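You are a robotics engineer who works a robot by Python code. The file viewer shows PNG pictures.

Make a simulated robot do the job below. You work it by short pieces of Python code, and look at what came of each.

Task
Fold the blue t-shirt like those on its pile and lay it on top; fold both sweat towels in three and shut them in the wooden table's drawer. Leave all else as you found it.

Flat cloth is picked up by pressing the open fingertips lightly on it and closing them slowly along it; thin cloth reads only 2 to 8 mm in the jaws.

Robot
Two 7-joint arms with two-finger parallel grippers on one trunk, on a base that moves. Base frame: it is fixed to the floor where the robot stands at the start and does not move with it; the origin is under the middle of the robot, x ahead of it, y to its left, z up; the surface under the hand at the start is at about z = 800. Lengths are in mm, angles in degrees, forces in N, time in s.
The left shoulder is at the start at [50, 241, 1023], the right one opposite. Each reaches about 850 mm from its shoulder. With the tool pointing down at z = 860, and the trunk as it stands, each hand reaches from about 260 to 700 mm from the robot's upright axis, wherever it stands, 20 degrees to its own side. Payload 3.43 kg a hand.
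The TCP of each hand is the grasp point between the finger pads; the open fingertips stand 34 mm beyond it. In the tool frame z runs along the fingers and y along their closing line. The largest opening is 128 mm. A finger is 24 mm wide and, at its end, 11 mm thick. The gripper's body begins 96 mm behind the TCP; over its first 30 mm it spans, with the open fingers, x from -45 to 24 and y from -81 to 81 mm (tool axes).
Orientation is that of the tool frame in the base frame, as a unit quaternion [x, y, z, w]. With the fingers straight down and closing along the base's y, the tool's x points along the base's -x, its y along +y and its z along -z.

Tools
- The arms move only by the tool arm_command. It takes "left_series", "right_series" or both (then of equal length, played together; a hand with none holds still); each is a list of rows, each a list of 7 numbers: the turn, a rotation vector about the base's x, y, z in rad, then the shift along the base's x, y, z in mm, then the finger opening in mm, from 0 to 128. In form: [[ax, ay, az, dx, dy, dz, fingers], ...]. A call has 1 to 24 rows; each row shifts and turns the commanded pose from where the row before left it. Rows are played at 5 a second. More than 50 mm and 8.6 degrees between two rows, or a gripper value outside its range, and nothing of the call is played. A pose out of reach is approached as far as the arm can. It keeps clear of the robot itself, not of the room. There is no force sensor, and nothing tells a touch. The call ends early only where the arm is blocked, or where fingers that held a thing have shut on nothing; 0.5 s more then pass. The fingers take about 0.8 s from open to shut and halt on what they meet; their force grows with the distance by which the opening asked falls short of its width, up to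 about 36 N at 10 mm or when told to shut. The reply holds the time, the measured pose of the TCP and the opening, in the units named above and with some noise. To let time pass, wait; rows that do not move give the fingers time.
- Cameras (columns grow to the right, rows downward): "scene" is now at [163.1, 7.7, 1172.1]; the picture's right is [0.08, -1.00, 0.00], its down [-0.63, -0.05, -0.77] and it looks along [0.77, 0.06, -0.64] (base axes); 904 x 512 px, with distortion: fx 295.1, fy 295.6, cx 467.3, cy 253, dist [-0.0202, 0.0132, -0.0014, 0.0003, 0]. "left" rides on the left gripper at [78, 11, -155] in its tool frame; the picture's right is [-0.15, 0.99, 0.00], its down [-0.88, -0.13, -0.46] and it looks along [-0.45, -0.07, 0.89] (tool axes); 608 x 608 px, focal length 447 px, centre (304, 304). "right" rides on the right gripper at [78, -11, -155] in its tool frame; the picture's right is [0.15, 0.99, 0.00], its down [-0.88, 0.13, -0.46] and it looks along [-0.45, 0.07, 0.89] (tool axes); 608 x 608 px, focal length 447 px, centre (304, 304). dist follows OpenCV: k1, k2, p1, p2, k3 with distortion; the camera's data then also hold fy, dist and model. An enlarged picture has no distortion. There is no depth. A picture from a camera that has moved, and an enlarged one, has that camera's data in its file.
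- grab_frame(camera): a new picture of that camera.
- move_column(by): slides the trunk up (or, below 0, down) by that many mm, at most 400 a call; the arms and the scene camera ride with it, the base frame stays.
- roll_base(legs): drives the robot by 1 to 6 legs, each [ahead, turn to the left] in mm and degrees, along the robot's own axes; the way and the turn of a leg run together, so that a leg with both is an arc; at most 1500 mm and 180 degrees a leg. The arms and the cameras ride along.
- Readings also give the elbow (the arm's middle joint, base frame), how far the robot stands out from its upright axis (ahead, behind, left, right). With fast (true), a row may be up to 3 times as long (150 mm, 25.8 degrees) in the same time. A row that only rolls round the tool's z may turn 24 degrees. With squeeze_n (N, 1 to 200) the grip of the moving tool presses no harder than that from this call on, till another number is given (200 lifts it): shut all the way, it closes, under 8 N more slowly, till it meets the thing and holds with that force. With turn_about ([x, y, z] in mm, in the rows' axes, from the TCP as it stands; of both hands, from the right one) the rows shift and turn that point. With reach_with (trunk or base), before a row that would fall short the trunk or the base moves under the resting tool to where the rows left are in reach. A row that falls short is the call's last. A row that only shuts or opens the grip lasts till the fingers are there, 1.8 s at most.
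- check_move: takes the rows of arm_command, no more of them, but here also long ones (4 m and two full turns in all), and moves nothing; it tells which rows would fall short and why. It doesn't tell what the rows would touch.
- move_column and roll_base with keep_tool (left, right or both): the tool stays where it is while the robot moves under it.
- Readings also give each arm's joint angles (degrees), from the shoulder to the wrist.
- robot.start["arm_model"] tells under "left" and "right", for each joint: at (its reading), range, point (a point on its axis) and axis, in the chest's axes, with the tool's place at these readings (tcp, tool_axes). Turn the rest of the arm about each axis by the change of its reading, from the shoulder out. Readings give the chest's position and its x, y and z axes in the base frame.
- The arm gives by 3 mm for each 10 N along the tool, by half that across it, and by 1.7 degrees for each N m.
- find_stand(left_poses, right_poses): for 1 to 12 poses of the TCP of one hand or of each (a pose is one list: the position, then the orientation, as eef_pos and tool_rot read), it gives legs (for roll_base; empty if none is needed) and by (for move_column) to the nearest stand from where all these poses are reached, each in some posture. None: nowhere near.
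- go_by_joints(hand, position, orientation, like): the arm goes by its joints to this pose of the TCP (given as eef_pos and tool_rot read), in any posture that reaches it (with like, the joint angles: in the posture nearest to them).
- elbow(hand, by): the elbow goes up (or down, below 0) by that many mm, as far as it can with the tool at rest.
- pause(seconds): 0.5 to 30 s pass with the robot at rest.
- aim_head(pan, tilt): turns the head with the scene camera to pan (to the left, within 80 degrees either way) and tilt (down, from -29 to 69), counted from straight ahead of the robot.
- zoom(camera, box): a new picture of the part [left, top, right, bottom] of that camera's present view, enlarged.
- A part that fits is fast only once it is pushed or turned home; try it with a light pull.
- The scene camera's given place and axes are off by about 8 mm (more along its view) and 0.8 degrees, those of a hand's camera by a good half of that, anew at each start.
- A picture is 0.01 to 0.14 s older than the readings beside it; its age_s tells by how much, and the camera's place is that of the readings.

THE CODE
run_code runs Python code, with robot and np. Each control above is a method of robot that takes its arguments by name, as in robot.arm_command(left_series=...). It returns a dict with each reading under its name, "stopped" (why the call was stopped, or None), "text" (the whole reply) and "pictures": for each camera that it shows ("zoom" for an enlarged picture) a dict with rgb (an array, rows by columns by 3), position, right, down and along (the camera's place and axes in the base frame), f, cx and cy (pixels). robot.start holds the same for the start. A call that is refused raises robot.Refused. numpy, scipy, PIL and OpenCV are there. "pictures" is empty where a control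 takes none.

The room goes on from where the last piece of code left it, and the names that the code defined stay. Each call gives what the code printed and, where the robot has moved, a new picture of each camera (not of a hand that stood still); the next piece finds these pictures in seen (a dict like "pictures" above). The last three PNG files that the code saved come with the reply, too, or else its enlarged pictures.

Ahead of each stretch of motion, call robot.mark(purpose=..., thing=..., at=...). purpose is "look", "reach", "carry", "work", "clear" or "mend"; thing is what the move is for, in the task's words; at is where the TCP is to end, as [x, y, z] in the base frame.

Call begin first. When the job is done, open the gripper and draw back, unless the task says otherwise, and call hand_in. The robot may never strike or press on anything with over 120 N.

Request:
begin()

```text
The code runs in /workdir/runs/start0.
t: 0.0
left_eef_pos: [499.6, 228.5, 999.1]
left_tool_rot: [0.0, 1.0, 0.0, 0.0]
left_gripper_width: 128.0
left_joint angles: [129.7, 34.6, -113.6, 78.6, -59.0, 97.4, -140.8]
left_elbow: [259.0, 402.0, 1186.0]
right_eef_pos: [406.3, -168.9, 1030.5]
right_tool_rot: [0.001, 1.0, 0.0, -0.001]
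right_gripper_width: 128.0
right_joint angles: [139.5, 35.3, -110.6, 96.0, -50.1, 96.7, -124.2]
right_elbow: [227.0, -405.0, 1219.0]
trunk travel left (down, up): [-194.0, 207.0]
robot x, y, heading: [-0.8, 4.3, -0.0]
stands out: [550.0, 280.0, 480.0, 480.0]
chest position: [0.0, 0.0, 1023.0]
chest axes: [[1.0, 0.0, 0.0], [0.0, 1.0, 0.0], [0.0, 0.0, 1.0]]
head pan, tilt: [4.7, 39.5]
at 0 s; pictures: scene, right, left
```

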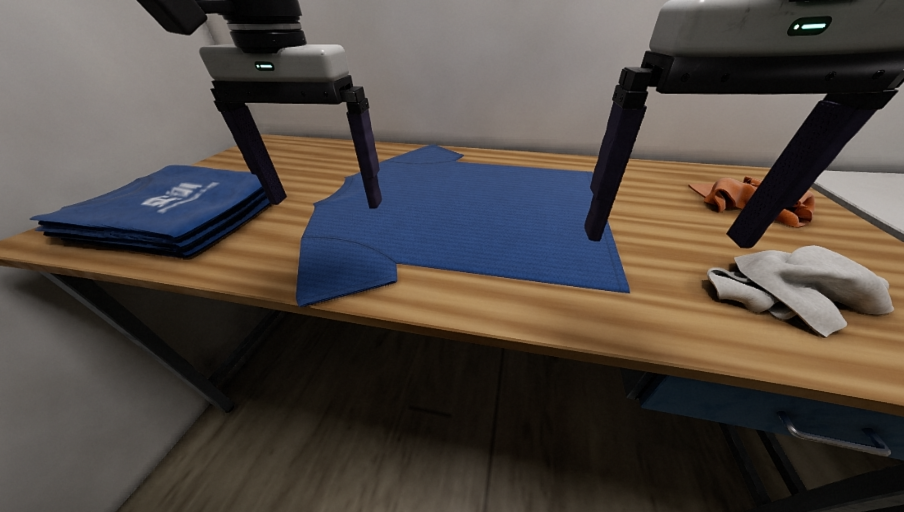

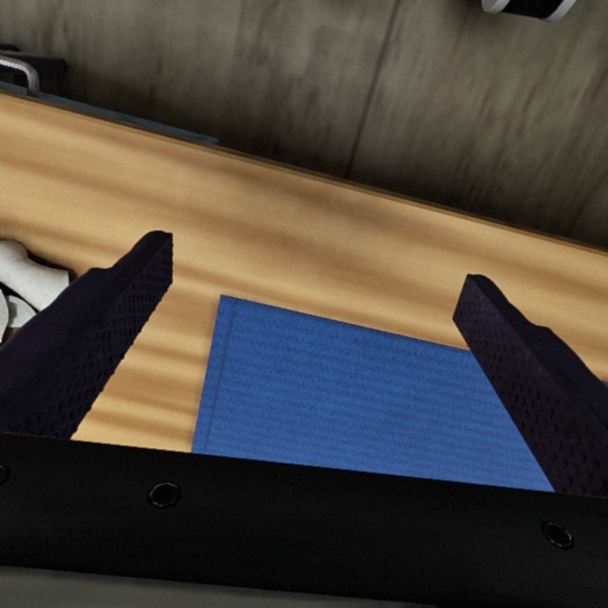

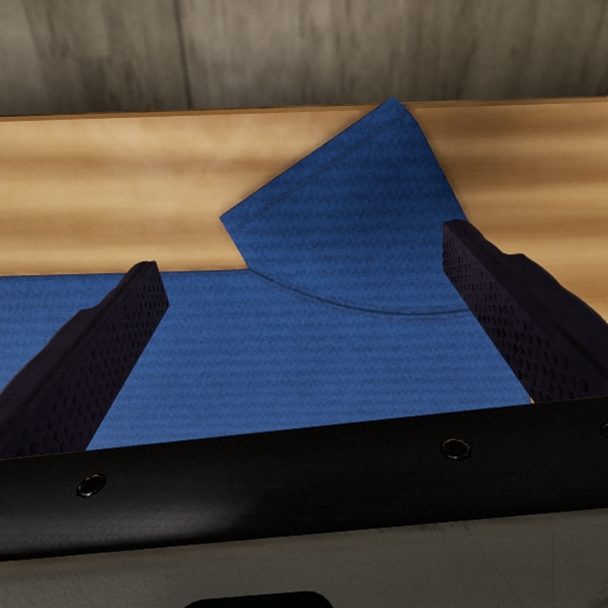

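```python
import json
print(robot.start.keys())
for k,v in robot.start.items():
    if k not in('pictures',): print(k, v)
for k,p in robot.start['pictures'].items():
    print(k,{a:(b if a!='rgb' else b.shape) for a,b in p.items()})
z=robot.zoom(camera='scene',box=[20,130,300,290])
z2=robot.zoom(camera='scene',box=[660,150,904,350])
z3=robot.zoom(camera='scene',box=[280,120,660,320])
```

```text
dict_keys(['stopped', 'text', 't', 'left_eef_pos', 'left_tool_rot', 'left_gripper_width', 'left_joint angles', 'left_elbow', 'right_eef_pos', 'right_tool_rot', 'right_gripper_width', 'right_joint angles', 'right_elbow', 'trunk travel left (down, up)', 'robot x, y, heading', 'stands out', 'chest position', 'chest axes', 'head pan, tilt', 'pictures', 'arm_model'])
stopped None
text t: 0.0
left_eef_pos: [499.6, 228.5, 999.1]
left_tool_rot: [0.0, 1.0, 0.0, 0.0]
left_gripper_width: 128.0
left_joint angles: [129.7, 34.6, -113.6, 78.6, -59.0, 97.4, -140.8]
left_elbow: [259.0, 402.0, 1186.0]
right_eef_pos: [406.3, -168.9, 1030.5]
right_tool_rot: [0.001, 1.0, 0.0, -0.001]
right_gripper_width: 128.0
right_joint angles: [139.5, 35.3, -110.6, 96.0, -50.1, 96.7, -124.2]
right_elbow: [227.0, -405.0, 1219.0]
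trunk travel left (down, up): [-194.0, 207.0]
robot x, y, heading: [-0.8, 4.3, -0.0]
stands out: [550.0, 280.0, 480.0, 480.0]
chest position: [0.0, 0.0, 1023.0]
chest axes: [[1.0, 0.0, 0.0], [0.0, 1.0, 0.0], [0.0, 0.0, 1.0]]
head pan, tilt: [4.7, 39.5]
t 0.0
left_eef_pos [499.6, 228.5, 999.1]
left_tool_rot [0.0, 1.0, 0.0, 0.0]
left_gripper_width 128.0
left_joint angles [129.7, 34.6, -113.6, 78.6, -59.0, 97.4, -140.8]
left_elbow [259.0, 402.0, 1186.0]
right_eef_pos [406.3, -168.9, 1030.5]
right_tool_rot [0.001, 1.0, 0.0, -0.001]
right_gripper_width 128.0
right_joint angles [139.5, 35.3, -110.6, 96.0, -50.1, 96.7, -124.2]
right_elbow [227.0, -405.0, 1219.0]
trunk travel left (down, up) [-194.0, 207.0]
robot x, y, heading [-0.8, 4.3, -0.0]
stands out [550.0, 280.0, 480.0, 480.0]
chest position [0.0, 0.0, 1023.0]
chest axes [[1.0, 0.0, 0.0], [0.0, 1.0, 0.0], [0.0, 0.0, 1.0]]
head pan, tilt [4.7, 39.5]
arm_model {'left': {'at': [129.72, 34.65, -113.6, 78.63, -59.03, 97.39, -140.76], 'range': [[-66.0, 170.0], [-23.0, 147.0], [-147.0, 147.0], [2.0, 144.0], [-164.0, 164.0], [-115.0, 115.0], [-172.0, 172.0]], 'point': [[50.0, 176.7, 0.0], [50.0, 241.1, 0.0], [108.8, 294.0, 48.9], [259.3, 402.3, 163.5], [342.9, 356.3, 186.0], [499.6, 228.4, 212.2], [499.6, 228.4, 157.2]], 'axis': [[0.0, -1.0, 0.0], [-0.639, 0.0, 0.7692], [-0.6328, -0.5686, -0.5257], [0.4106, 0.3293, -0.8503], [-0.7684, 0.6269, -0.1283], [0.6321, 0.7749, 0.0002], [0.0002, -0.0004, 1.0]], 'slides': [False, False, False, False, False, False, False], 'tcp': [499.6, 228.5, -23.8], 'tool_axes': [[-1.0, -0.0005, 0.0002], [-0.0005, 1.0, 0.0004], [-0.0002, 0.0004, -1.0]]}, 'right': {'at': [139.47, 35.31, -110.61, 96.05, -50.13, 96.72, -124.24], 'range': [[-66.0, 170.0], [-23.0, 147.0], [-147.0, 147.0], [2.0, 144.0], [-164.0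, 164.0], [-115.0, 115.0], [-172.0, 172.0]], 'point': [[50.0, -176.8, 0.0], [50.0, -241.2, 0.0], [99.3, -294.9, 57.7], [226.8, -405.1, 195.9], [292.4, -336.2, 219.8], [406.6, -168.8, 243.5], [406.5, -168.8, 188.5]], 'axis': [[0.0, -1.0, 0.0], [0.7601, 0.0, -0.6498], [0.5303, -0.5781, 0.6202], [-0.5792, 0.2872, 0.7629], [0.5598, 0.8204, 0.1162], [-0.8261, 0.5635, 0.0009], [-0.0012, -0.0001, -1.0]], 'slides': [False, False, False, False, False, False, False], 'tcp': [406.3, -168.9, 7.5], 'tool_axes': [[-1.0, 0.0011, 0.0012], [0.0011, 1.0, -0.0001], [-0.0012, -0.0001, -1.0]]}}
scene {'position': array([ 163.1,    7.7, 1172.1]), 'right': array([ 0.0826, -0.9966,  0.    ]), 'down': array([-0.6337, -0.0525, -0.7718]), 'along': array([ 0.7692,  0.0637, -0.6359]), 'f': 295.1, 'cx': 467.3, 'cy': 253.0, 'fy': 295.6, 'dist': array([-0.0202,  0.0132, -0.0014,  0.0003,  0.    ]), 'model': 'radial', 'age_s': 0.112, 'rgb': (512, 904, 3)}
right {'position': array([ 327.7, -179.8, 1185.9]), 'right': array([-1.450e-01,  9.895e-01,  1.000e-04]), 'down': array([0.8816, 0.1292, 0.4539]), 'along': array([ 0.4491,  0.0659, -0.8911]), 'f': 446.6, 'cx': 304.0, 'cy': 304.0, 'age_s': 0.075, 'rgb': (608, 608, 3)}
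left {'position': array([ 422.2,  239.3, 1153.4]), 'right': array([1.464e-01, 9.892e-01, 1.000e-04]), 'down': array([ 0.8811, -0.1304,  0.4547]), 'along': array([ 0.4498, -0.0665, -0.8906]), 'f': 446.6, 'cx': 304.0, 'cy': 304.0, 'age_s': 0.088, 'rgb': (608, 608, 3)}
at 0 s; pictures: 002_zoom.png, 003_zoom.png, 004_zoom.png
```

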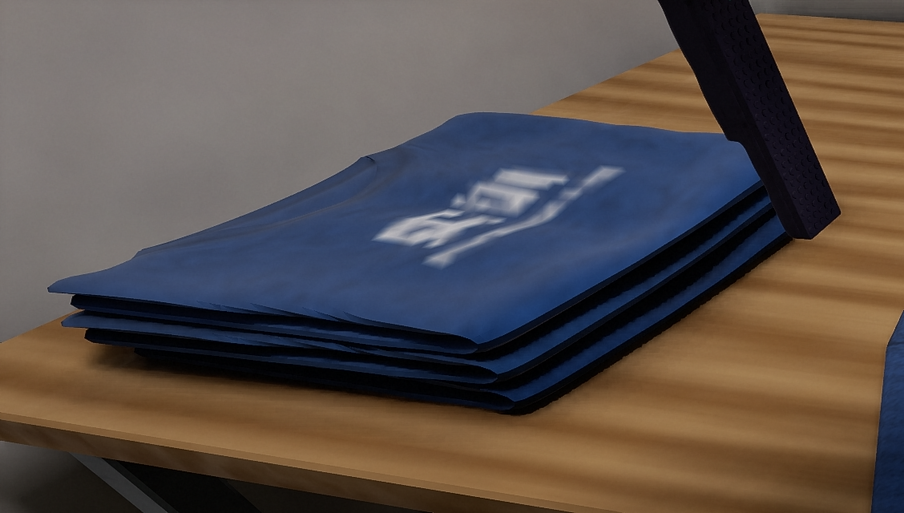

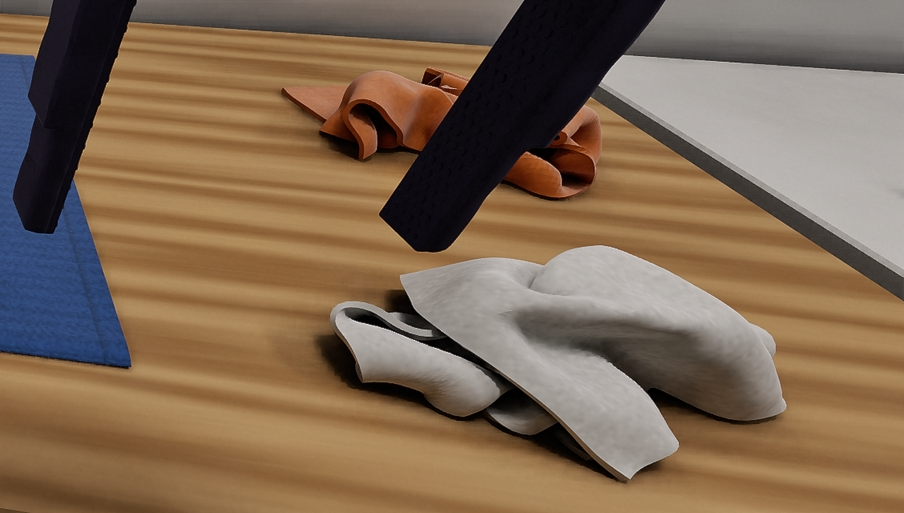

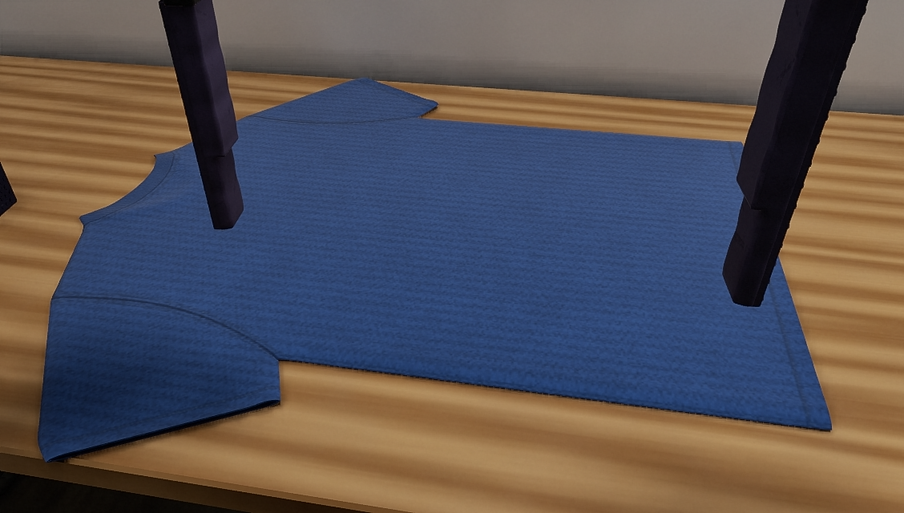

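```python
import cv2, numpy as np
from PIL import Image
from scipy.spatial.transform import Rotation as R
def Kof(p):
    return np.array([[p['f'],0,p['cx']],[0,p.get('fy',p['f']),p['cy']],[0,0,1.]])
def ray(p,u,v):
    if p.get('dist') is not None:
        n=cv2.undistortPoints(np.array([[[u,v]]],float),Kof(p),np.array(p['dist'],float))[0,0]
    else: n=[(u-p['cx'])/p['f'],(v-p['cy'])/p.get('fy',p['f'])]
    d=np.array(p['right'])*n[0]+np.array(p['down'])*n[1]+np.array(p['along'])
    return np.array(p['position'],float),d/np.linalg.norm(d)
def onz(p,u,v,z=800):
    o,d=ray(p,u,v); return o+d*(z-o[2])/d[2]
def proj(p,P):
    P=np.asarray(P,float); d=P-np.array(p['position'])
    zc=d@np.array(p['along']); x=d@np.array(p['right'])/zc; y=d@np.array(p['down'])/zc
    if p.get('dist') is not None:
        k1,k2,p1,p2,k3=p['dist']; r2=x*x+y*y; f=1+k1*r2+k2*r2**2+k3*r2**3
        x,y=x*f+2*p1*x*y+p2*(r2+2*x*x), y*f+p1*(r2+2*y*y)+2*p2*x*y
    u=p['f']*x+p['cx']; v=p.get('fy',p['f'])*y+p['cy']
    u=np.where(zc>1,u,-1e4); 
    return np.stack([u,v],-1)
def tri(obs):
    A=np.zeros((3,3));b=np.zeros(3)
    for p,u,v in obs:
        o,d=ray(p,u,v);M=np.eye(3)-np.outer(d,d);A+=M;b+=M@o
    X=np.linalg.solve(A,b)
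    res=[np.linalg.norm(np.cross(X-ray(p,u,v)[0],ray(p,u,v)[1])) for p,u,v in obs]
    return X,np.round(res,1)
def ortho(p,xr,yr,z=800,s=1.0,name=None,grid=50):
    # image up = +x, left = +y
    xs=np.arange(xr[1],xr[0],-1/s); ys=np.arange(yr[1],yr[0],-1/s)
    X,Y=np.meshgrid(xs,ys,indexing='ij')
    uv=proj(p,np.stack([X,Y,np.full_like(X,z)],-1)).astype(np.float32)
    im=cv2.remap(np.ascontiguousarray(p['rgb']),uv[...,0],uv[...,1],cv2.INTER_CUBIC)
    if grid:
        ov=im.copy()
        for x in range(int(np.ceil(xr[0]/grid))*grid,int(xr[1])+1,grid):
            r=int(round((xr[1]-x)*s)); cv2.line(ov,(0,r),(im.shape[1],r),(255,255,255) if x%100==0 else (160,160,160),1)
        for y in range(int(np.ceil(yr[0]/grid))*grid,int(yr[1])+1,grid):
            c=int(round((yr[1]-y)*s)); cv2.line(ov,(c,0),(c,im.shape[0]),(255,255,255) if y%100==0 else (160,160,160),1)
        im=cv2.addWeighted(ov,0.3,im,0.7,0)
        for x in range(int(np.ceil(xr[0]/100))*100,int(xr[1])+1,100):
            cv2.putText(im,str(x),(2,int((xr[1]-x)*s)-2),0,0.4,(255,255,0),1)
        for y in range(int(np.ceil(yr[0]/100))*100,int(yr[1])+1,100):
            cv2.putText(im,str(y),(int((yr[1]-y)*s)+2,12),0,0.4,(255,255,0),1)
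    if name: Image.fromarray(im).save(name)
    return im
S0=robot.start['pictures']
ortho(S0['scene'],(250,1250),(-900,1000),800,0.7,'o_scene.png')
ortho(S0['left'],(300,800),(-100,500),800,1.4,'o_left.png')
ortho(S0['right'],(250,700),(-500,100),800,1.4,'o_right.png')
print(tri([(S0['scene'],629,292),(S0['right'],221,295)]))
print(tri([(S0['scene'],396,280),(S0['left'],220,217)]))
print(tri([(S0['scene'],396,263),(S0['left'],247,268)]))
print(tri([(S0['scene'],299,305),(S0['left'],392,96)]))
```

```text
(array([ 515.85590576, -229.59966568,  815.70422332]), array([0.3, 0.3]))
(array([509.69346966, 159.79705738, 816.17171004]), array([1.6, 1.6]))
(array([554.61313753, 171.85931532, 814.75966422]), array([1.2, 1.2]))
(array([443.45260442, 296.77458669, 816.0241001 ]), array([0.5, 0.5]))
at 0 s; pictures: o_scene.png, o_left.png, o_right.png
```

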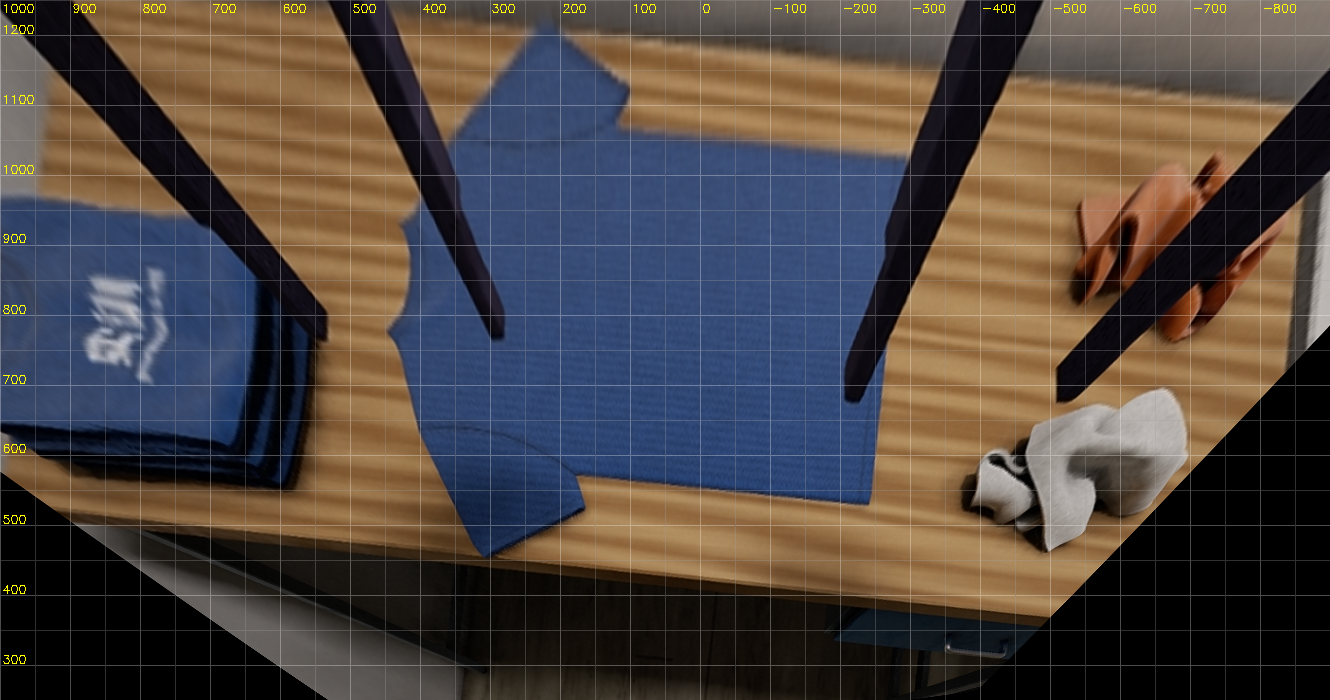

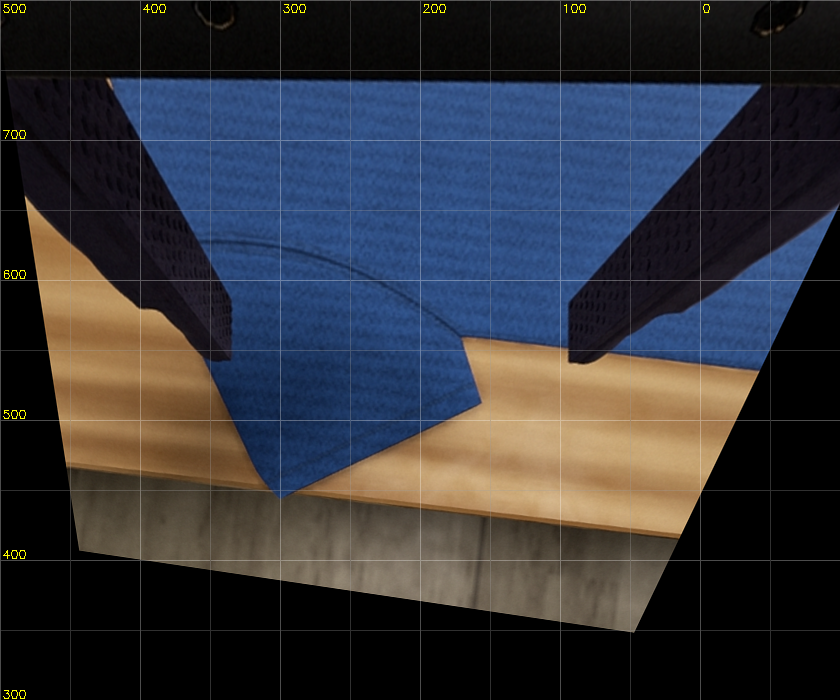

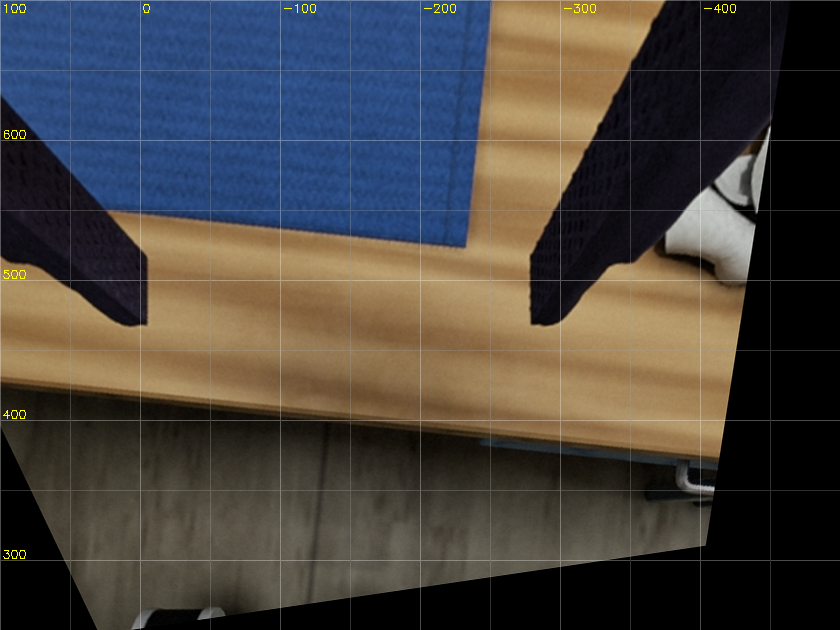

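```python
robot.mark(purpose='look',thing='pile of t-shirts',at=[499.6,228.5,999.1])
r=robot.aim_head(pan=45,tilt=30)
PL=r['pictures']['scene'] if r['pictures'] else robot.grab_frame(camera='scene')['pictures']['scene']
Image.fromarray(PL['rgb']).save('a.png')
print({a:b for a,b in PL.items() if a!='rgb'})
c=proj(PL,[720,750,830]);print(c)
ZL=robot.zoom(camera='scene',box=[int(c[0]-125),int(c[1]-70),int(c[0]+125),int(c[1]+72)])['pictures']['zoom']
Image.fromarray(ZL['rgb']).save('b.png')
ortho(ZL,(450,1000),(450,1050),850,1.4,'c.png')
```

```text
{'position': array([ 140.3,   70.4, 1188.1]), 'right': array([ 0.7074, -0.7068,  0.    ]), 'down': array([-0.3531, -0.3534, -0.8663]), 'along': array([ 0.6123,  0.6128, -0.4996]), 'f': 295.1, 'cx': 467.3, 'cy': 253.0, 'fy': 295.6, 'dist': array([-0.0202,  0.0132, -0.0014,  0.0003,  0.    ]), 'model': 'radial', 'age_s': 0.11}
[445.48745725 211.11533802]
at 1 s; pictures: scene, a.png, b.png, c.png
```

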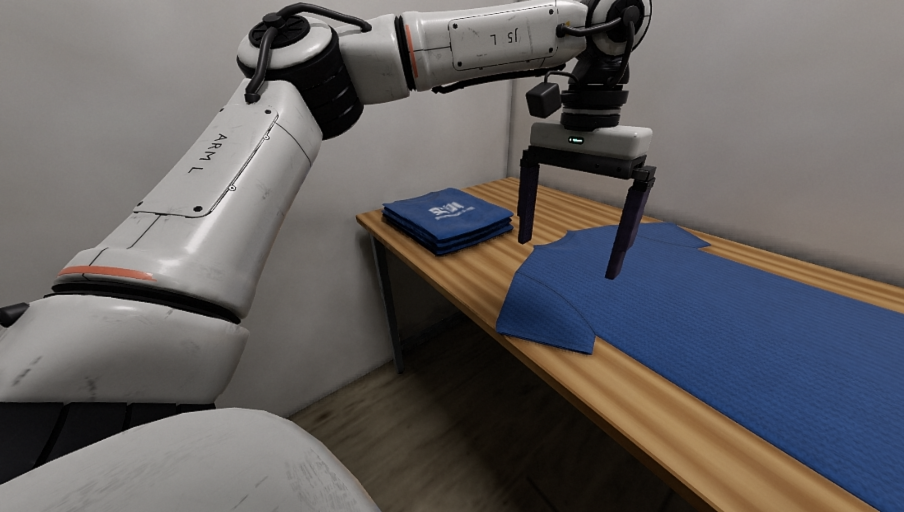

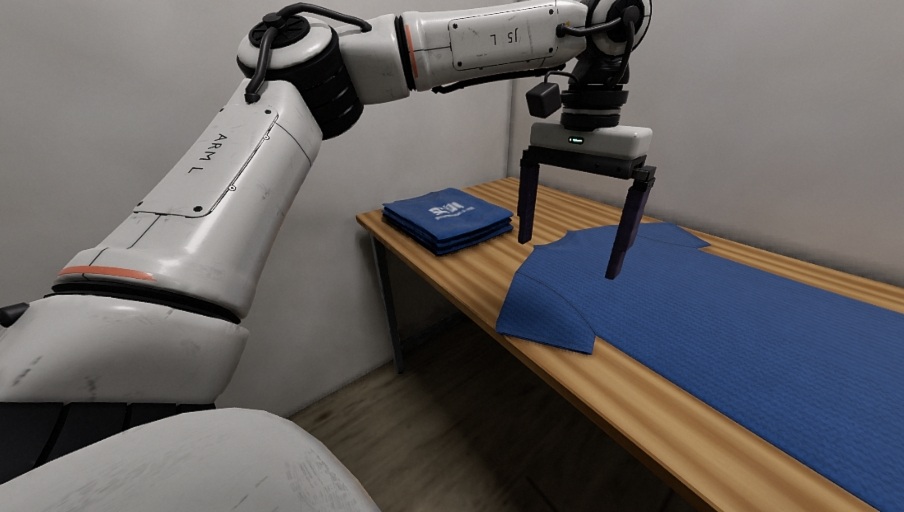

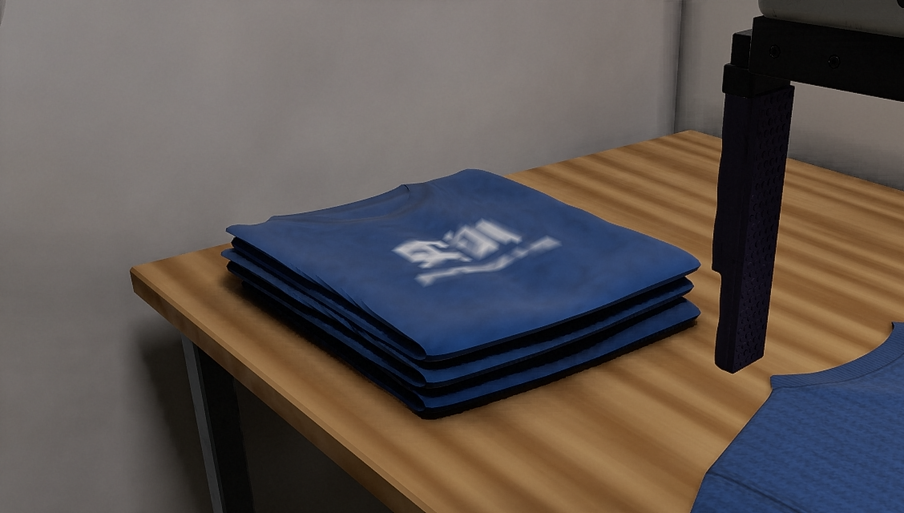

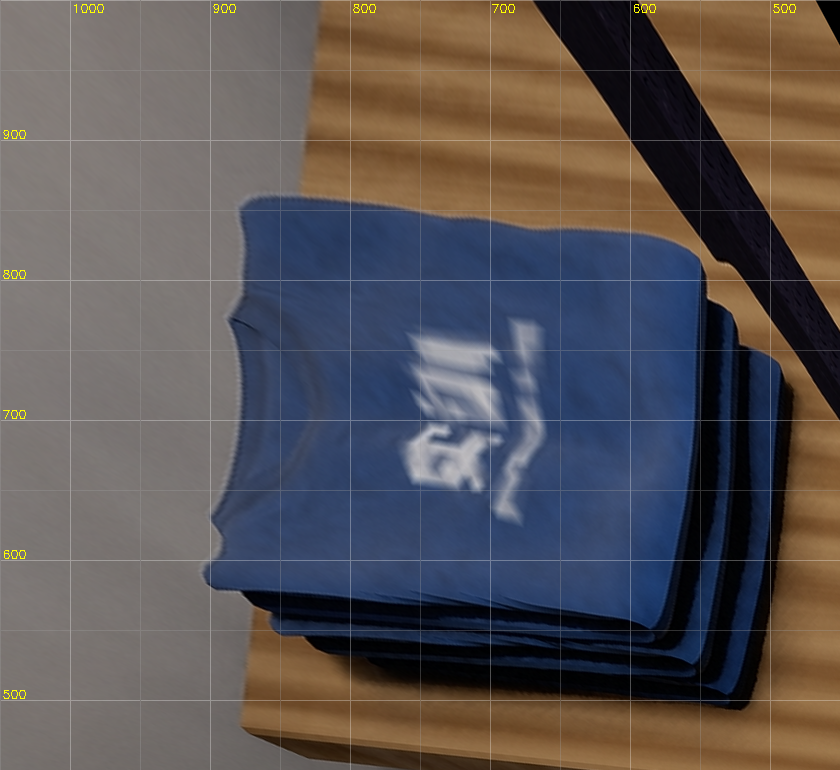

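```python
Z1=robot.zoom(camera='scene',box=[372,180,522,265])['pictures']['zoom']
Image.fromarray(Z1['rgb']).save('a.png')
g=(255*(Z1['rgb']/255.)**0.5).astype(np.uint8); Image.fromarray(g).save('a.png')
robot.mark(purpose='look',thing='drawer and sweat towels',at=[406.3,-168.9,1030.5])
r=robot.aim_head(pan=-40,tilt=42)
PR=r['pictures']['scene']
ortho(PR,(200,1200),(-1200,100),810,0.9,'b.png')
ZR=robot.zoom(camera='scene',box=[330,230,730,456])['pictures']['zoom']
Image.fromarray(ZR['rgb']).save('c.png')
```

```text
Traceback (most recent call last):
  File "code4", line 7, in <module>
    PR=r['pictures']['scene']
       ~~~~~~~~~~~~~^^^^^^^^^
KeyError: 'scene'
at 3 s; pictures: scene, a.png
```

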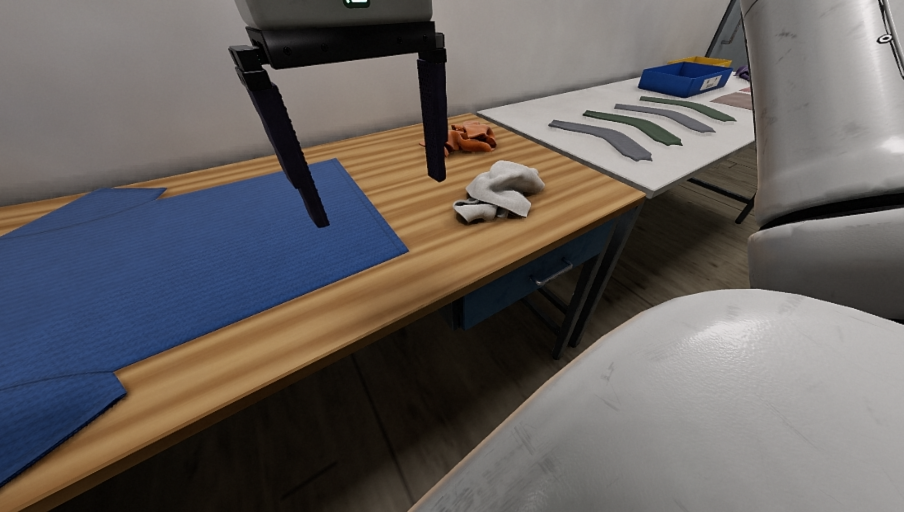

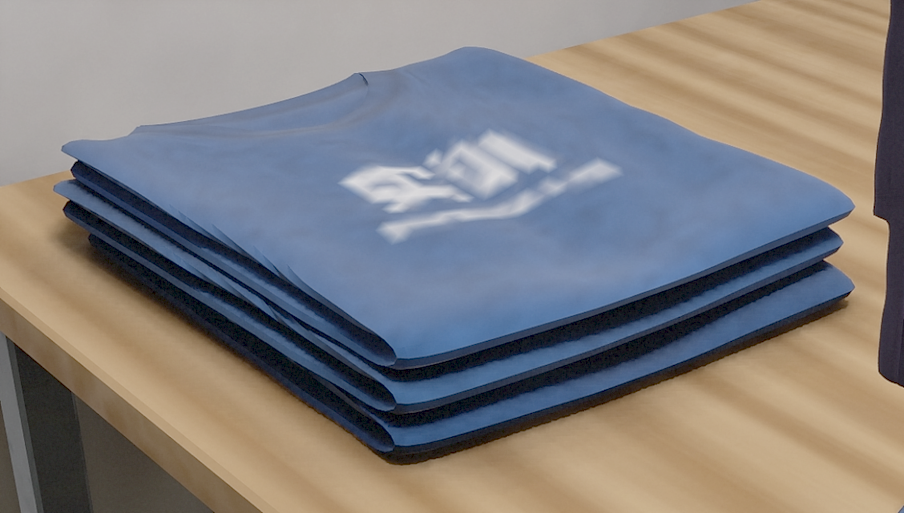

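```python
PR=seen['scene']
def zoomat(P,w=150,cam='scene',p=None):
    p=p or robot.grab_frame(camera=cam)['pictures'][cam]
    c=proj(p,P); H,W=p['rgb'].shape[:2]; h=w*H/W
    l=min(max(c[0]-w/2,0),W-w); t=min(max(c[1]-h/2,0),H-h)
    return robot.zoom(camera=cam,box=[int(l),int(t),int(l+w),int(t+h)])['pictures']['zoom']
def sv(p,name,g=1.0):
    im=p['rgb'] if isinstance(p,dict) else p
    if g!=1: im=(255*(im/255.)**g).astype(np.uint8)
    Image.fromarray(im).save(name)
ortho(PR,(200,1200),(-1100,100),810,0.9,'a.png')
ZD=robot.zoom(camera='scene',box=[420,190,700,350])['pictures']['zoom']; sv(ZD,'b.png',0.55)
ZT=robot.zoom(camera='scene',box=[390,110,610,235])['pictures']['zoom']; sv(ZT,'c.png',0.8)
```

```text
at 3 s; pictures: a.png, b.png, c.png
```

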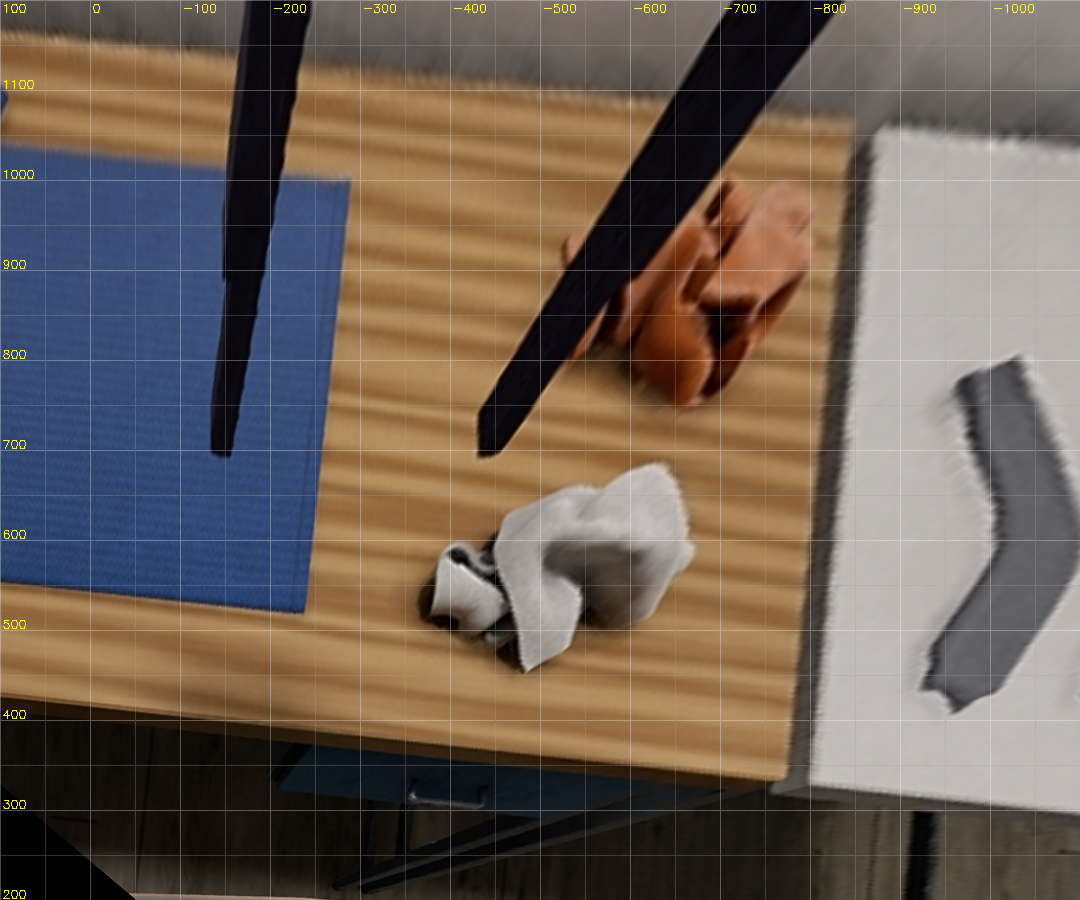

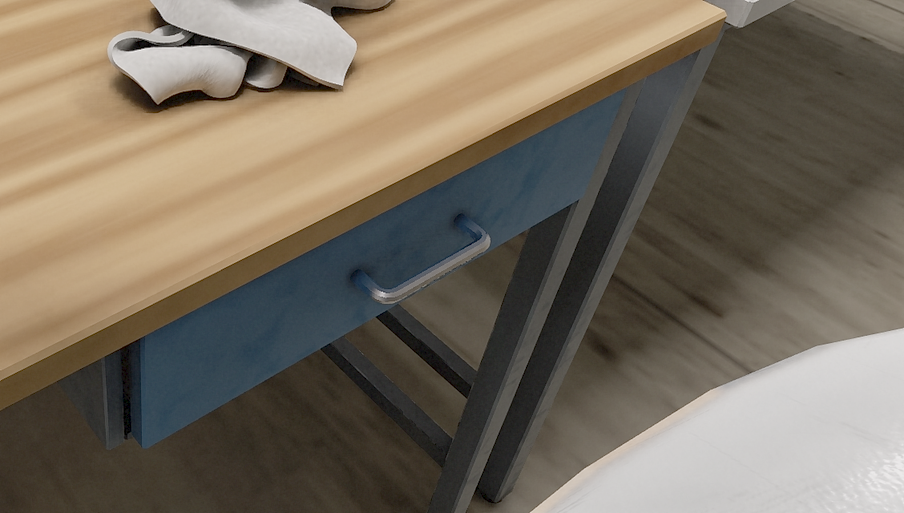

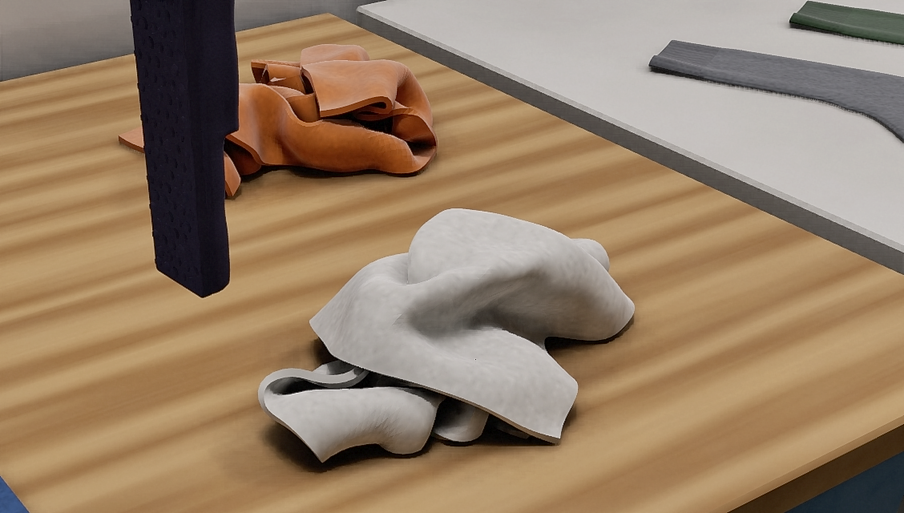

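```python
robot.mark(purpose='look',thing='wooden table',at=[406.3,-168.9,1030.5])
r=robot.aim_head(pan=0,tilt=62)
print(r['text'])
PD=robot.grab_frame(camera='scene')['pictures']['scene']
print({a:b for a,b in PD.items() if a!='rgb'})
sv(PD,'a.png',0.55)
```

```text
t: 4.9
left_eef_pos: [499.6, 228.5, 999.1]
left_tool_rot: [0.0, 1.0, 0.0, 0.0]
left_gripper_width: 128.0
left_joint angles: [129.7, 34.7, -113.6, 78.6, -59.0, 97.4, -140.8]
left_elbow: [259.0, 402.0, 1186.0]
right_eef_pos: [406.3, -168.9, 1030.5]
right_tool_rot: [0.001, 1.0, 0.0, -0.001]
right_gripper_width: 128.0
right_joint angles: [139.5, 35.3, -110.6, 96.0, -50.1, 96.7, -124.2]
right_elbow: [227.0, -405.0, 1219.0]
trunk travel left (down, up): [-194.0, 207.0]
robot x, y, heading: [-0.8, 4.3, -0.0]
stands out: [550.0, 280.0, 480.0, 480.0]
chest position: [0.0, 0.0, 1023.0]
chest axes: [[1.0, 0.0, 0.0], [0.0, 1.0, 0.0], [0.0, 0.0, 1.0]]
head pan, tilt: [-0.1, 62.0]
{'position': array([ 1.3920e+02, -1.0000e-01,  1.1397e+03]), 'right': array([-0.0024, -1.    ,  0.    ]), 'down': array([-0.8829,  0.0021, -0.4695]), 'along': array([ 0.4695, -0.0011, -0.8829]), 'f': 295.1, 'cx': 467.3, 'cy': 253.0, 'fy': 295.6, 'dist': array([-0.0202,  0.0132, -0.0014,  0.0003,  0.    ]), 'model': 'radial', 'age_s': 0.091}
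at 5 s; pictures: scene, a.png
```

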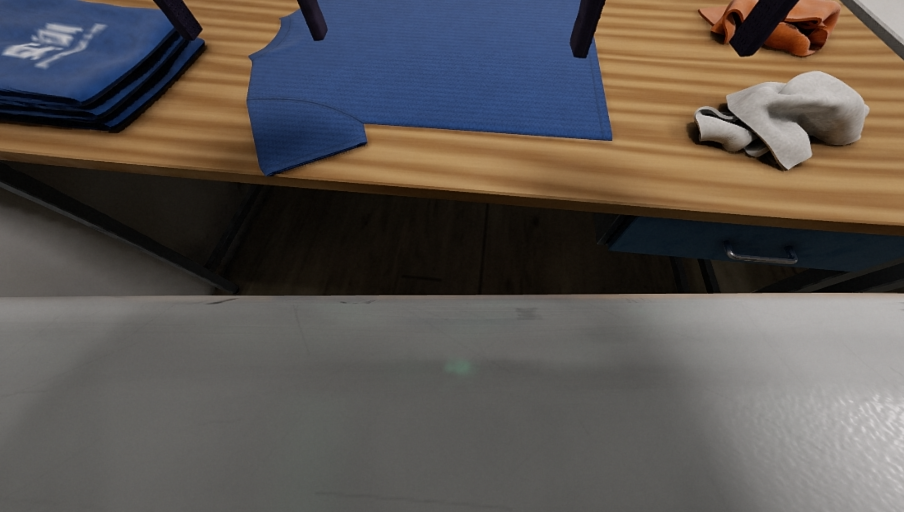

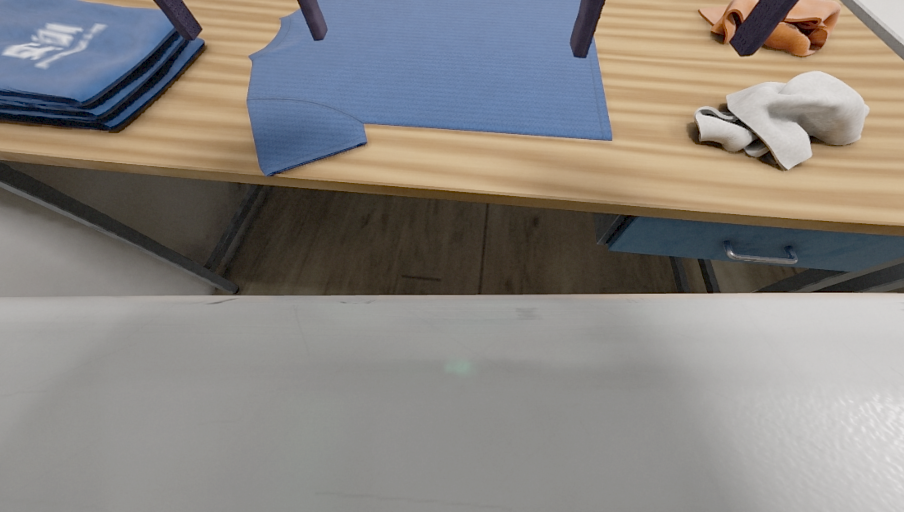

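```python
def crop(p,u,v,r=20,s=8):
    im=cv2.getRectSubPix(np.ascontiguousarray(p['rgb']),(2*r+1,2*r+1),(float(u),float(v)))
    im=cv2.resize(im,None,fx=s,fy=s,interpolation=cv2.INTER_CUBIC)
    c=im.shape[0]//2
    cv2.drawMarker(im,(c,c),(255,0,0),cv2.MARKER_CROSS,14,1)
    return im
def bluemask(im):
    im=im.astype(float); return ((im[...,2]>im[...,0]*1.35+3)&(im[...,2]>im[...,1]*1.05)&(im[...,1]>im[...,0]*1.1)).astype(np.uint8)
def woodmask(im):
    im=im.astype(float); return ((im[...,0]>im[...,2]*1.55)&(im[...,0]>110)).astype(np.uint8)
for nm,p in (('L',S0['left']),('R',S0['right'])):
    m=woodmask(p['rgb']); pts=[]
    for u in range(20,600,20):
        vs=np.nonzero(m[:,u])[0]
        if len(vs) and vs[0]<270 and not(nm=='L' and 340<u<430): pts.append(onz(p,u,vs[0],810))
    pts=np.array(pts); c=np.polyfit(pts[:,1],pts[:,0],1); print(nm,c,np.degrees(np.arctan(c[0])),np.std(pts[:,0]-np.polyval(c,pts[:,1])),pts[[0,-1]].round())
# shirt near edge in both hand cameras
for nm,p,us in (('L',S0['left'],list(range(5,110,10))+list(range(170,240,10))),('R',S0['right'],range(230,450,10))):
    m=bluemask(p['rgb']); pts=[]
    for u in us:
        vs=np.nonzero(m[255:,u])[0]
        if len(vs): pts.append((u,vs[0]+255))
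    for z in (800,810,820):
        P=np.array([onz(p,a,b,z) for a,b in pts]); c=np.polyfit(P[:,1],P[:,0],1); print(nm,z,c.round(4),P[[0,-1]].round(1).tolist())
obs={'hem':[(S0['scene'],629,292),(S0['right'],221,295),(PR,408.5,251),(PD,611,140)],
 'slo':[(S0['scene'],396,280),(S0['left'],220,217),(PL,592,353),(PR,125,394),(PD,367,143)],
 'arm':[(S0['scene'],396,263),(S0['left'],247,268),(PL,595,336),(PR,114,372),(PD,364,123)]}
rows=[]
for k,o in obs.items():
    print(k,tri(o)); ims=[crop(*a,r=12,s=7) for a in o]
    while len(ims)<5: ims.append(np.zeros_like(ims[0]))
    rows.append(np.hstack(ims))
sv(np.vstack(rows),'a.png',0.8)
```

```text
L [1.23980019e-01 4.13118696e+02] 7.0674676509589345 1.0349050189807798 [[418.  36. 810.]
 [464. 428. 810.]]
R [1.06594858e-01 4.17322908e+02] 6.084460092605782 1.4137499253171808 [[ 374. -393.  810.]
 [ 426.   82.  810.]]
L 800 [1.183000e-01 5.416098e+02] [[537.1, -38.2, 800.0], [560.0, 154.9, 800.0]]
L 810 [1.183000e-01 5.374301e+02] [[533.8, -30.3, 810.0], [556.1, 157.3, 810.0]]
L 820 [1.183000e-01 5.332505e+02] [[530.6, -22.5, 820.0], [552.2, 159.7, 820.0]]
R 800 [1.07800e-01 5.49345e+02] [[525.0, -222.8, 800.0], [548.4, -7.6, 800.0]]
R 810 [1.078000e-01 5.441035e+02] [[519.9, -221.7, 810.0], [542.7, -12.0, 810.0]]
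R 820 [1.07800e-01 5.38862e+02] [[514.8, -220.6, 820.0], [537.0, -16.5, 820.0]]
hem (array([ 517.71434458, -231.87578306,  811.60522425]), array([1.3, 2. , 3.8, 2.2]))
slo (array([512.18781937, 158.84386764, 812.18796914]), array([2.4, 2.8, 3. , 3.2, 2.3]))
arm (array([557.66871799, 171.37221758, 810.39266721]), array([2.3, 2.1, 3.6, 4. , 1.2]))
at 5 s; pictures: a.png
```

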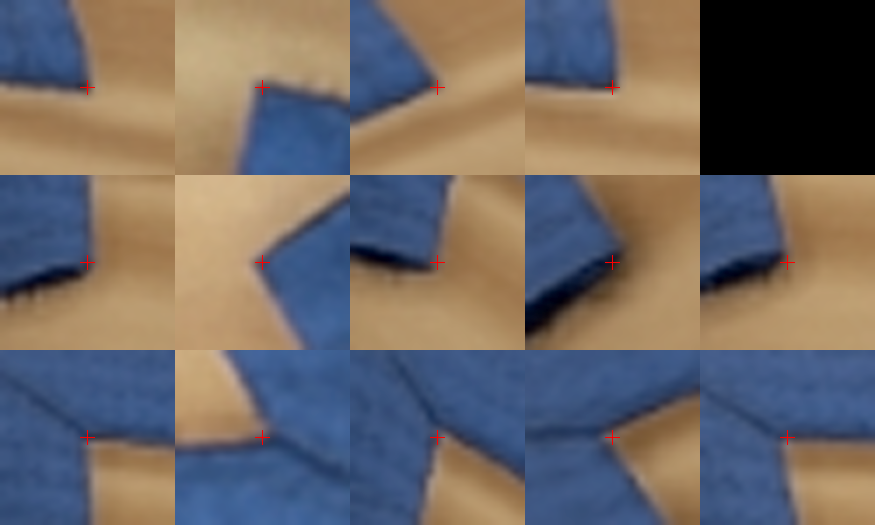

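```python
def tips(pos,q,w=128):
    Rm=R.from_quat(q).as_matrix(); out=[]
    for s in (1,-1):
        for x,y in ((12,w/2),(-12,w/2),(-12,w/2+11),(12,w/2+11)):
            out.append(np.array(pos)+Rm@np.array([x,s*y,34]))
    return np.array(out)
TL=tips(robot.start['left_eef_pos'],robot.start['left_tool_rot']);TR=tips(robot.start['right_eef_pos'],robot.start['right_tool_rot'])
def ovl(p,P,r=22,s=6,g=0.5):
    uv=proj(p,P); c=np.round(uv.mean(0))
    im=cv2.getRectSubPix(np.ascontiguousarray(p['rgb']),(2*r+1,2*r+1),(float(c[0]),float(c[1])))
    im=(255*(im/255.)**g).astype(np.uint8)
    im=cv2.resize(im,(270,270),interpolation=cv2.INTER_CUBIC); s=270/(2*r+1)
    q=((uv-c+r+0.5)*s).astype(np.int32); cv2.polylines(im,[q],True,(255,0,0),1)
    return im
r1=[ovl(S0['scene'],P) for P in (TL[:4],TL[4:],TR[:4],TR[4:])]
r2=[ovl(PL,TL[:4]),ovl(PL,TL[4:]),ovl(PR,TR[:4]),ovl(PR,TR[4:])]
r3=[ovl(S0['left'],P,r=40) for P in (TL[:4],TL[4:])]+[ovl(S0['right'],P,r=40) for P in (TR[:4],TR[4:])]
r4=[ovl(PD,P) for P in (TL[:4],TL[4:],TR[:4],TR[4:])]
sv(np.vstack([np.hstack(r) for r in (r1,r2,r4,r3)]),'a.png')
```

```text
at 5 s; pictures: a.png
```

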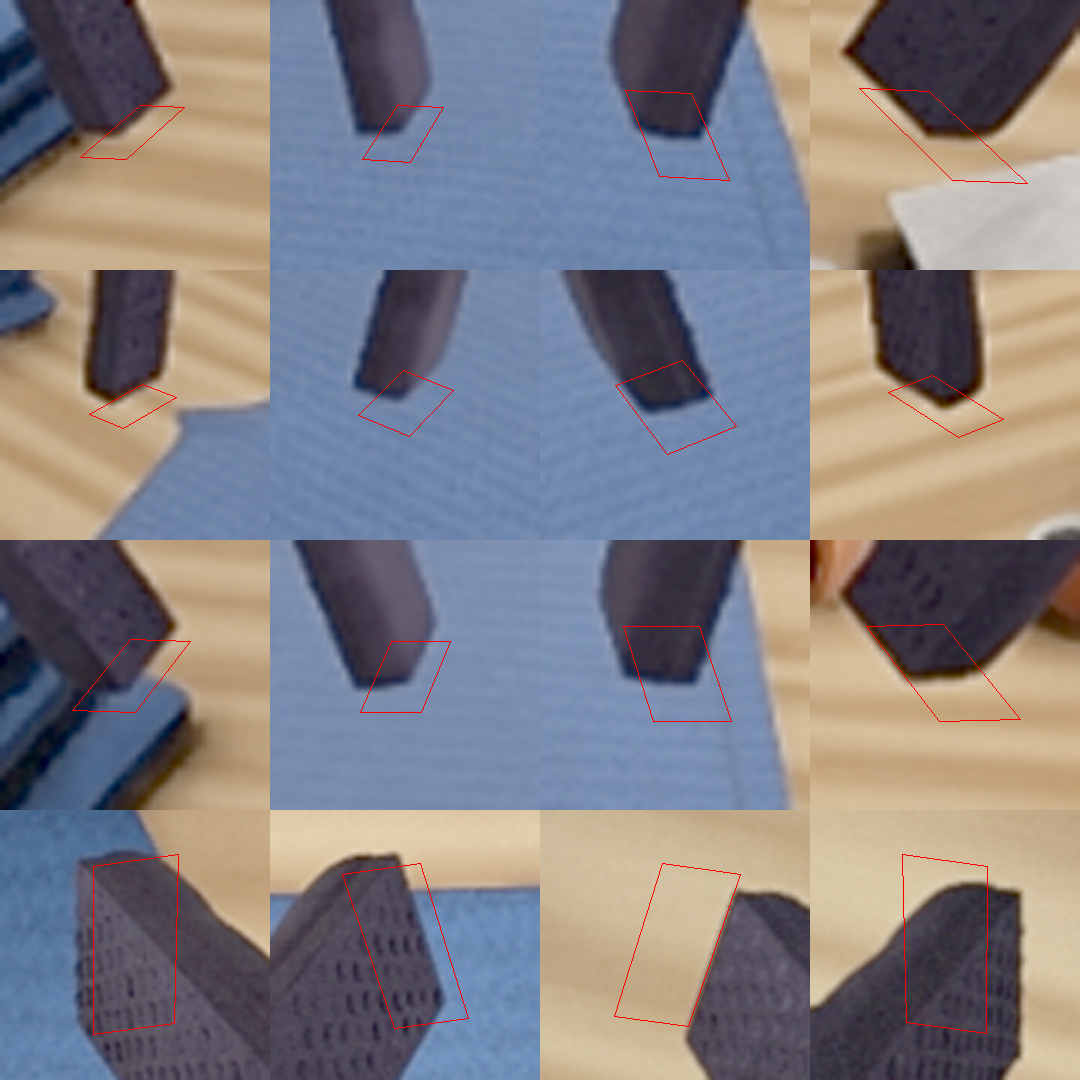

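```python
from scipy.optimize import least_squares
CAL={'scene':np.zeros(6),'left':np.zeros(6),'right':np.zeros(6)}
def corr(p,c):
    q=dict(p); M=np.array([p['right'],p['down'],p['along']]).T
    M2=M@R.from_rotvec(np.radians(c[3:])).as_matrix()
    q['position']=np.array(p['position'])+M@c[:3]; q['right'],q['down'],q['along']=M2.T
    return q
def pan2px(p,P,xy,r):
    c=np.round(proj(p,P).mean(0)); return c-r-0.5+np.array(xy)/(270/(2*r+1))
st=robot.start
HP={'L':(st['left_eef_pos'],st['left_tool_rot'],TL),'R':(st['right_eef_pos'],st['right_tool_rot'],TR)}
F=[]
def add(cam,p,h,s,near,xy,r=22):
    T=HP[h][2]; F.append((cam,p,h,s,near,pan2px(p,T[:4] if s>0 else T[4:],xy,r)))
for a in [('L',1,-1,(172,88)),('L',1,1,(122,130)),('L',-1,1,(87,132)),('R',1,1,(163,137)),('R',-1,-1,(33,50)),('R',-1,1,(118,135))]: add('scene',S0['scene'],*a)
for a in [('L',1,1,(110,133)),('L',1,-1,(164,108)),('L',-1,1,(84,115))]: add('scene',PL,*a)
for a in [('R',1,1,(171,128)),('R',-1,1,(134,138)),('R',-1,-1,(69,95))]: add('scene',PR,*a)
for a in [('L',1,-1,(176,87)),('L',1,1,(127,148)),('L',-1,1,(86,148)),('R',1,1,(156,143)),('R',-1,-1,(32,53)),('R',-1,1,(104,140))]: add('scene',PD,*a)
for a in [('L',1,1,(78,50)),('L',1,-1,(77,208)),('L',-1,1,(128,46)),('L',-1,-1,(175,193))]: add('left',S0['left'],*a,r=40)
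for a in [('R',1,1,(197,82)),('R',1,-1,(146,228)),('R',-1,1,(210,83)),('R',-1,-1,(210,245))]: add('right',S0['right'],*a,r=40)
OB={'hem':[('scene',S0['scene'],629.3,292.3),('right',S0['right'],220.7,294.3),('scene',PR,408.6,251),('scene',PD,611.7,140)],
 'slo':[('scene',S0['scene'],396.4,279.5),('left',S0['left'],219.3,217),('scene',PL,592,353),('scene',PR,126.3,392.5),('scene',PD,367,141.6)],
 'arm':[('scene',S0['scene'],396,263),('left',S0['left'],248,267.8),('scene',PL,595,335),('scene',PR,113.5,372),('scene',PD,363.6,123.2)],
 'tip':[('scene',S0['scene'],299,305),('left',S0['left'],392,96)]}
def res(x):
    C={'scene':x[:6],'left':x[6:12],'right':x[12:18]}; hw,tl,z=x[18:21]; r=[]
    for cam,p,h,s,n,uv in F:
        P=np.array(HP[h][0])+R.from_quat(HP[h][1]).apply([n*hw,s*64,tl]); r+=list((proj(corr(p,C[cam]),P)-uv)/1.0)
    for i,(k,o) in enumerate(OB.items()):
        P=x[21+3*i:24+3*i]
        for cam,p,u,v in o: r+=list((proj(corr(p,C[cam]),P)-[u,v])/(0.7 if k!='tip' else 2))
        r.append((P[2]-z)/2)
    r+=list(x[:6]/[5,5,8,.5,.5,.5])+list(x[6:12]/[3,3,5,.3,.3,.3])+list(x[12:18]/[3,3,5,.3,.3,.3])+[(hw-12)/1.5,(tl-34)/1]
    return np.array(r)
x0=np.r_[np.zeros(18),12,34,810,np.concatenate([tri([a[1:] for a in o])[0] for o in OB.values()])]
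s=least_squares(res,x0); x=s.x; print(x.round(2), np.abs(s.fun).max(), s.fun.std())
print(np.sqrt(np.diag(np.linalg.inv(s.jac.T@s.jac))).round(2))
CAL={'scene':x[:6],'left':x[6:12],'right':x[12:18]}
def C(p,cam='scene'): return corr(p,CAL[cam])
```

```text
[ 3.3000e+00  5.4200e+00 -1.5500e+00  4.0000e-02 -1.2000e-01  1.5000e-01
  3.1300e+00  6.8000e-01  1.0300e+00 -3.3000e-01 -1.2000e-01 -1.5000e-01
 -6.2600e+00 -3.2500e+00  8.0400e+00  8.0000e-02 -2.2000e-01  1.5000e-01
  1.1150e+01  3.3330e+01  8.0356e+02  5.1839e+02 -2.3790e+02  8.0335e+02
  5.1533e+02  1.5904e+02  8.0459e+02  5.6186e+02  1.7286e+02  8.0255e+02
  4.4708e+02  3.0094e+02  8.0375e+02] 2.0873579467458345 0.6078317482715498
[0.79 0.79 0.61 0.09 0.09 0.05 0.97 0.91 1.01 0.23 0.24 0.16 0.9  0.86
 0.98 0.22 0.23 0.16 0.16 0.82 1.7  1.69 1.06 1.92 1.02 0.56 1.36 1.22
 0.62 1.43 1.45 1.53 2.44]
at 5 s; pictures: none, as the robot has not moved
```

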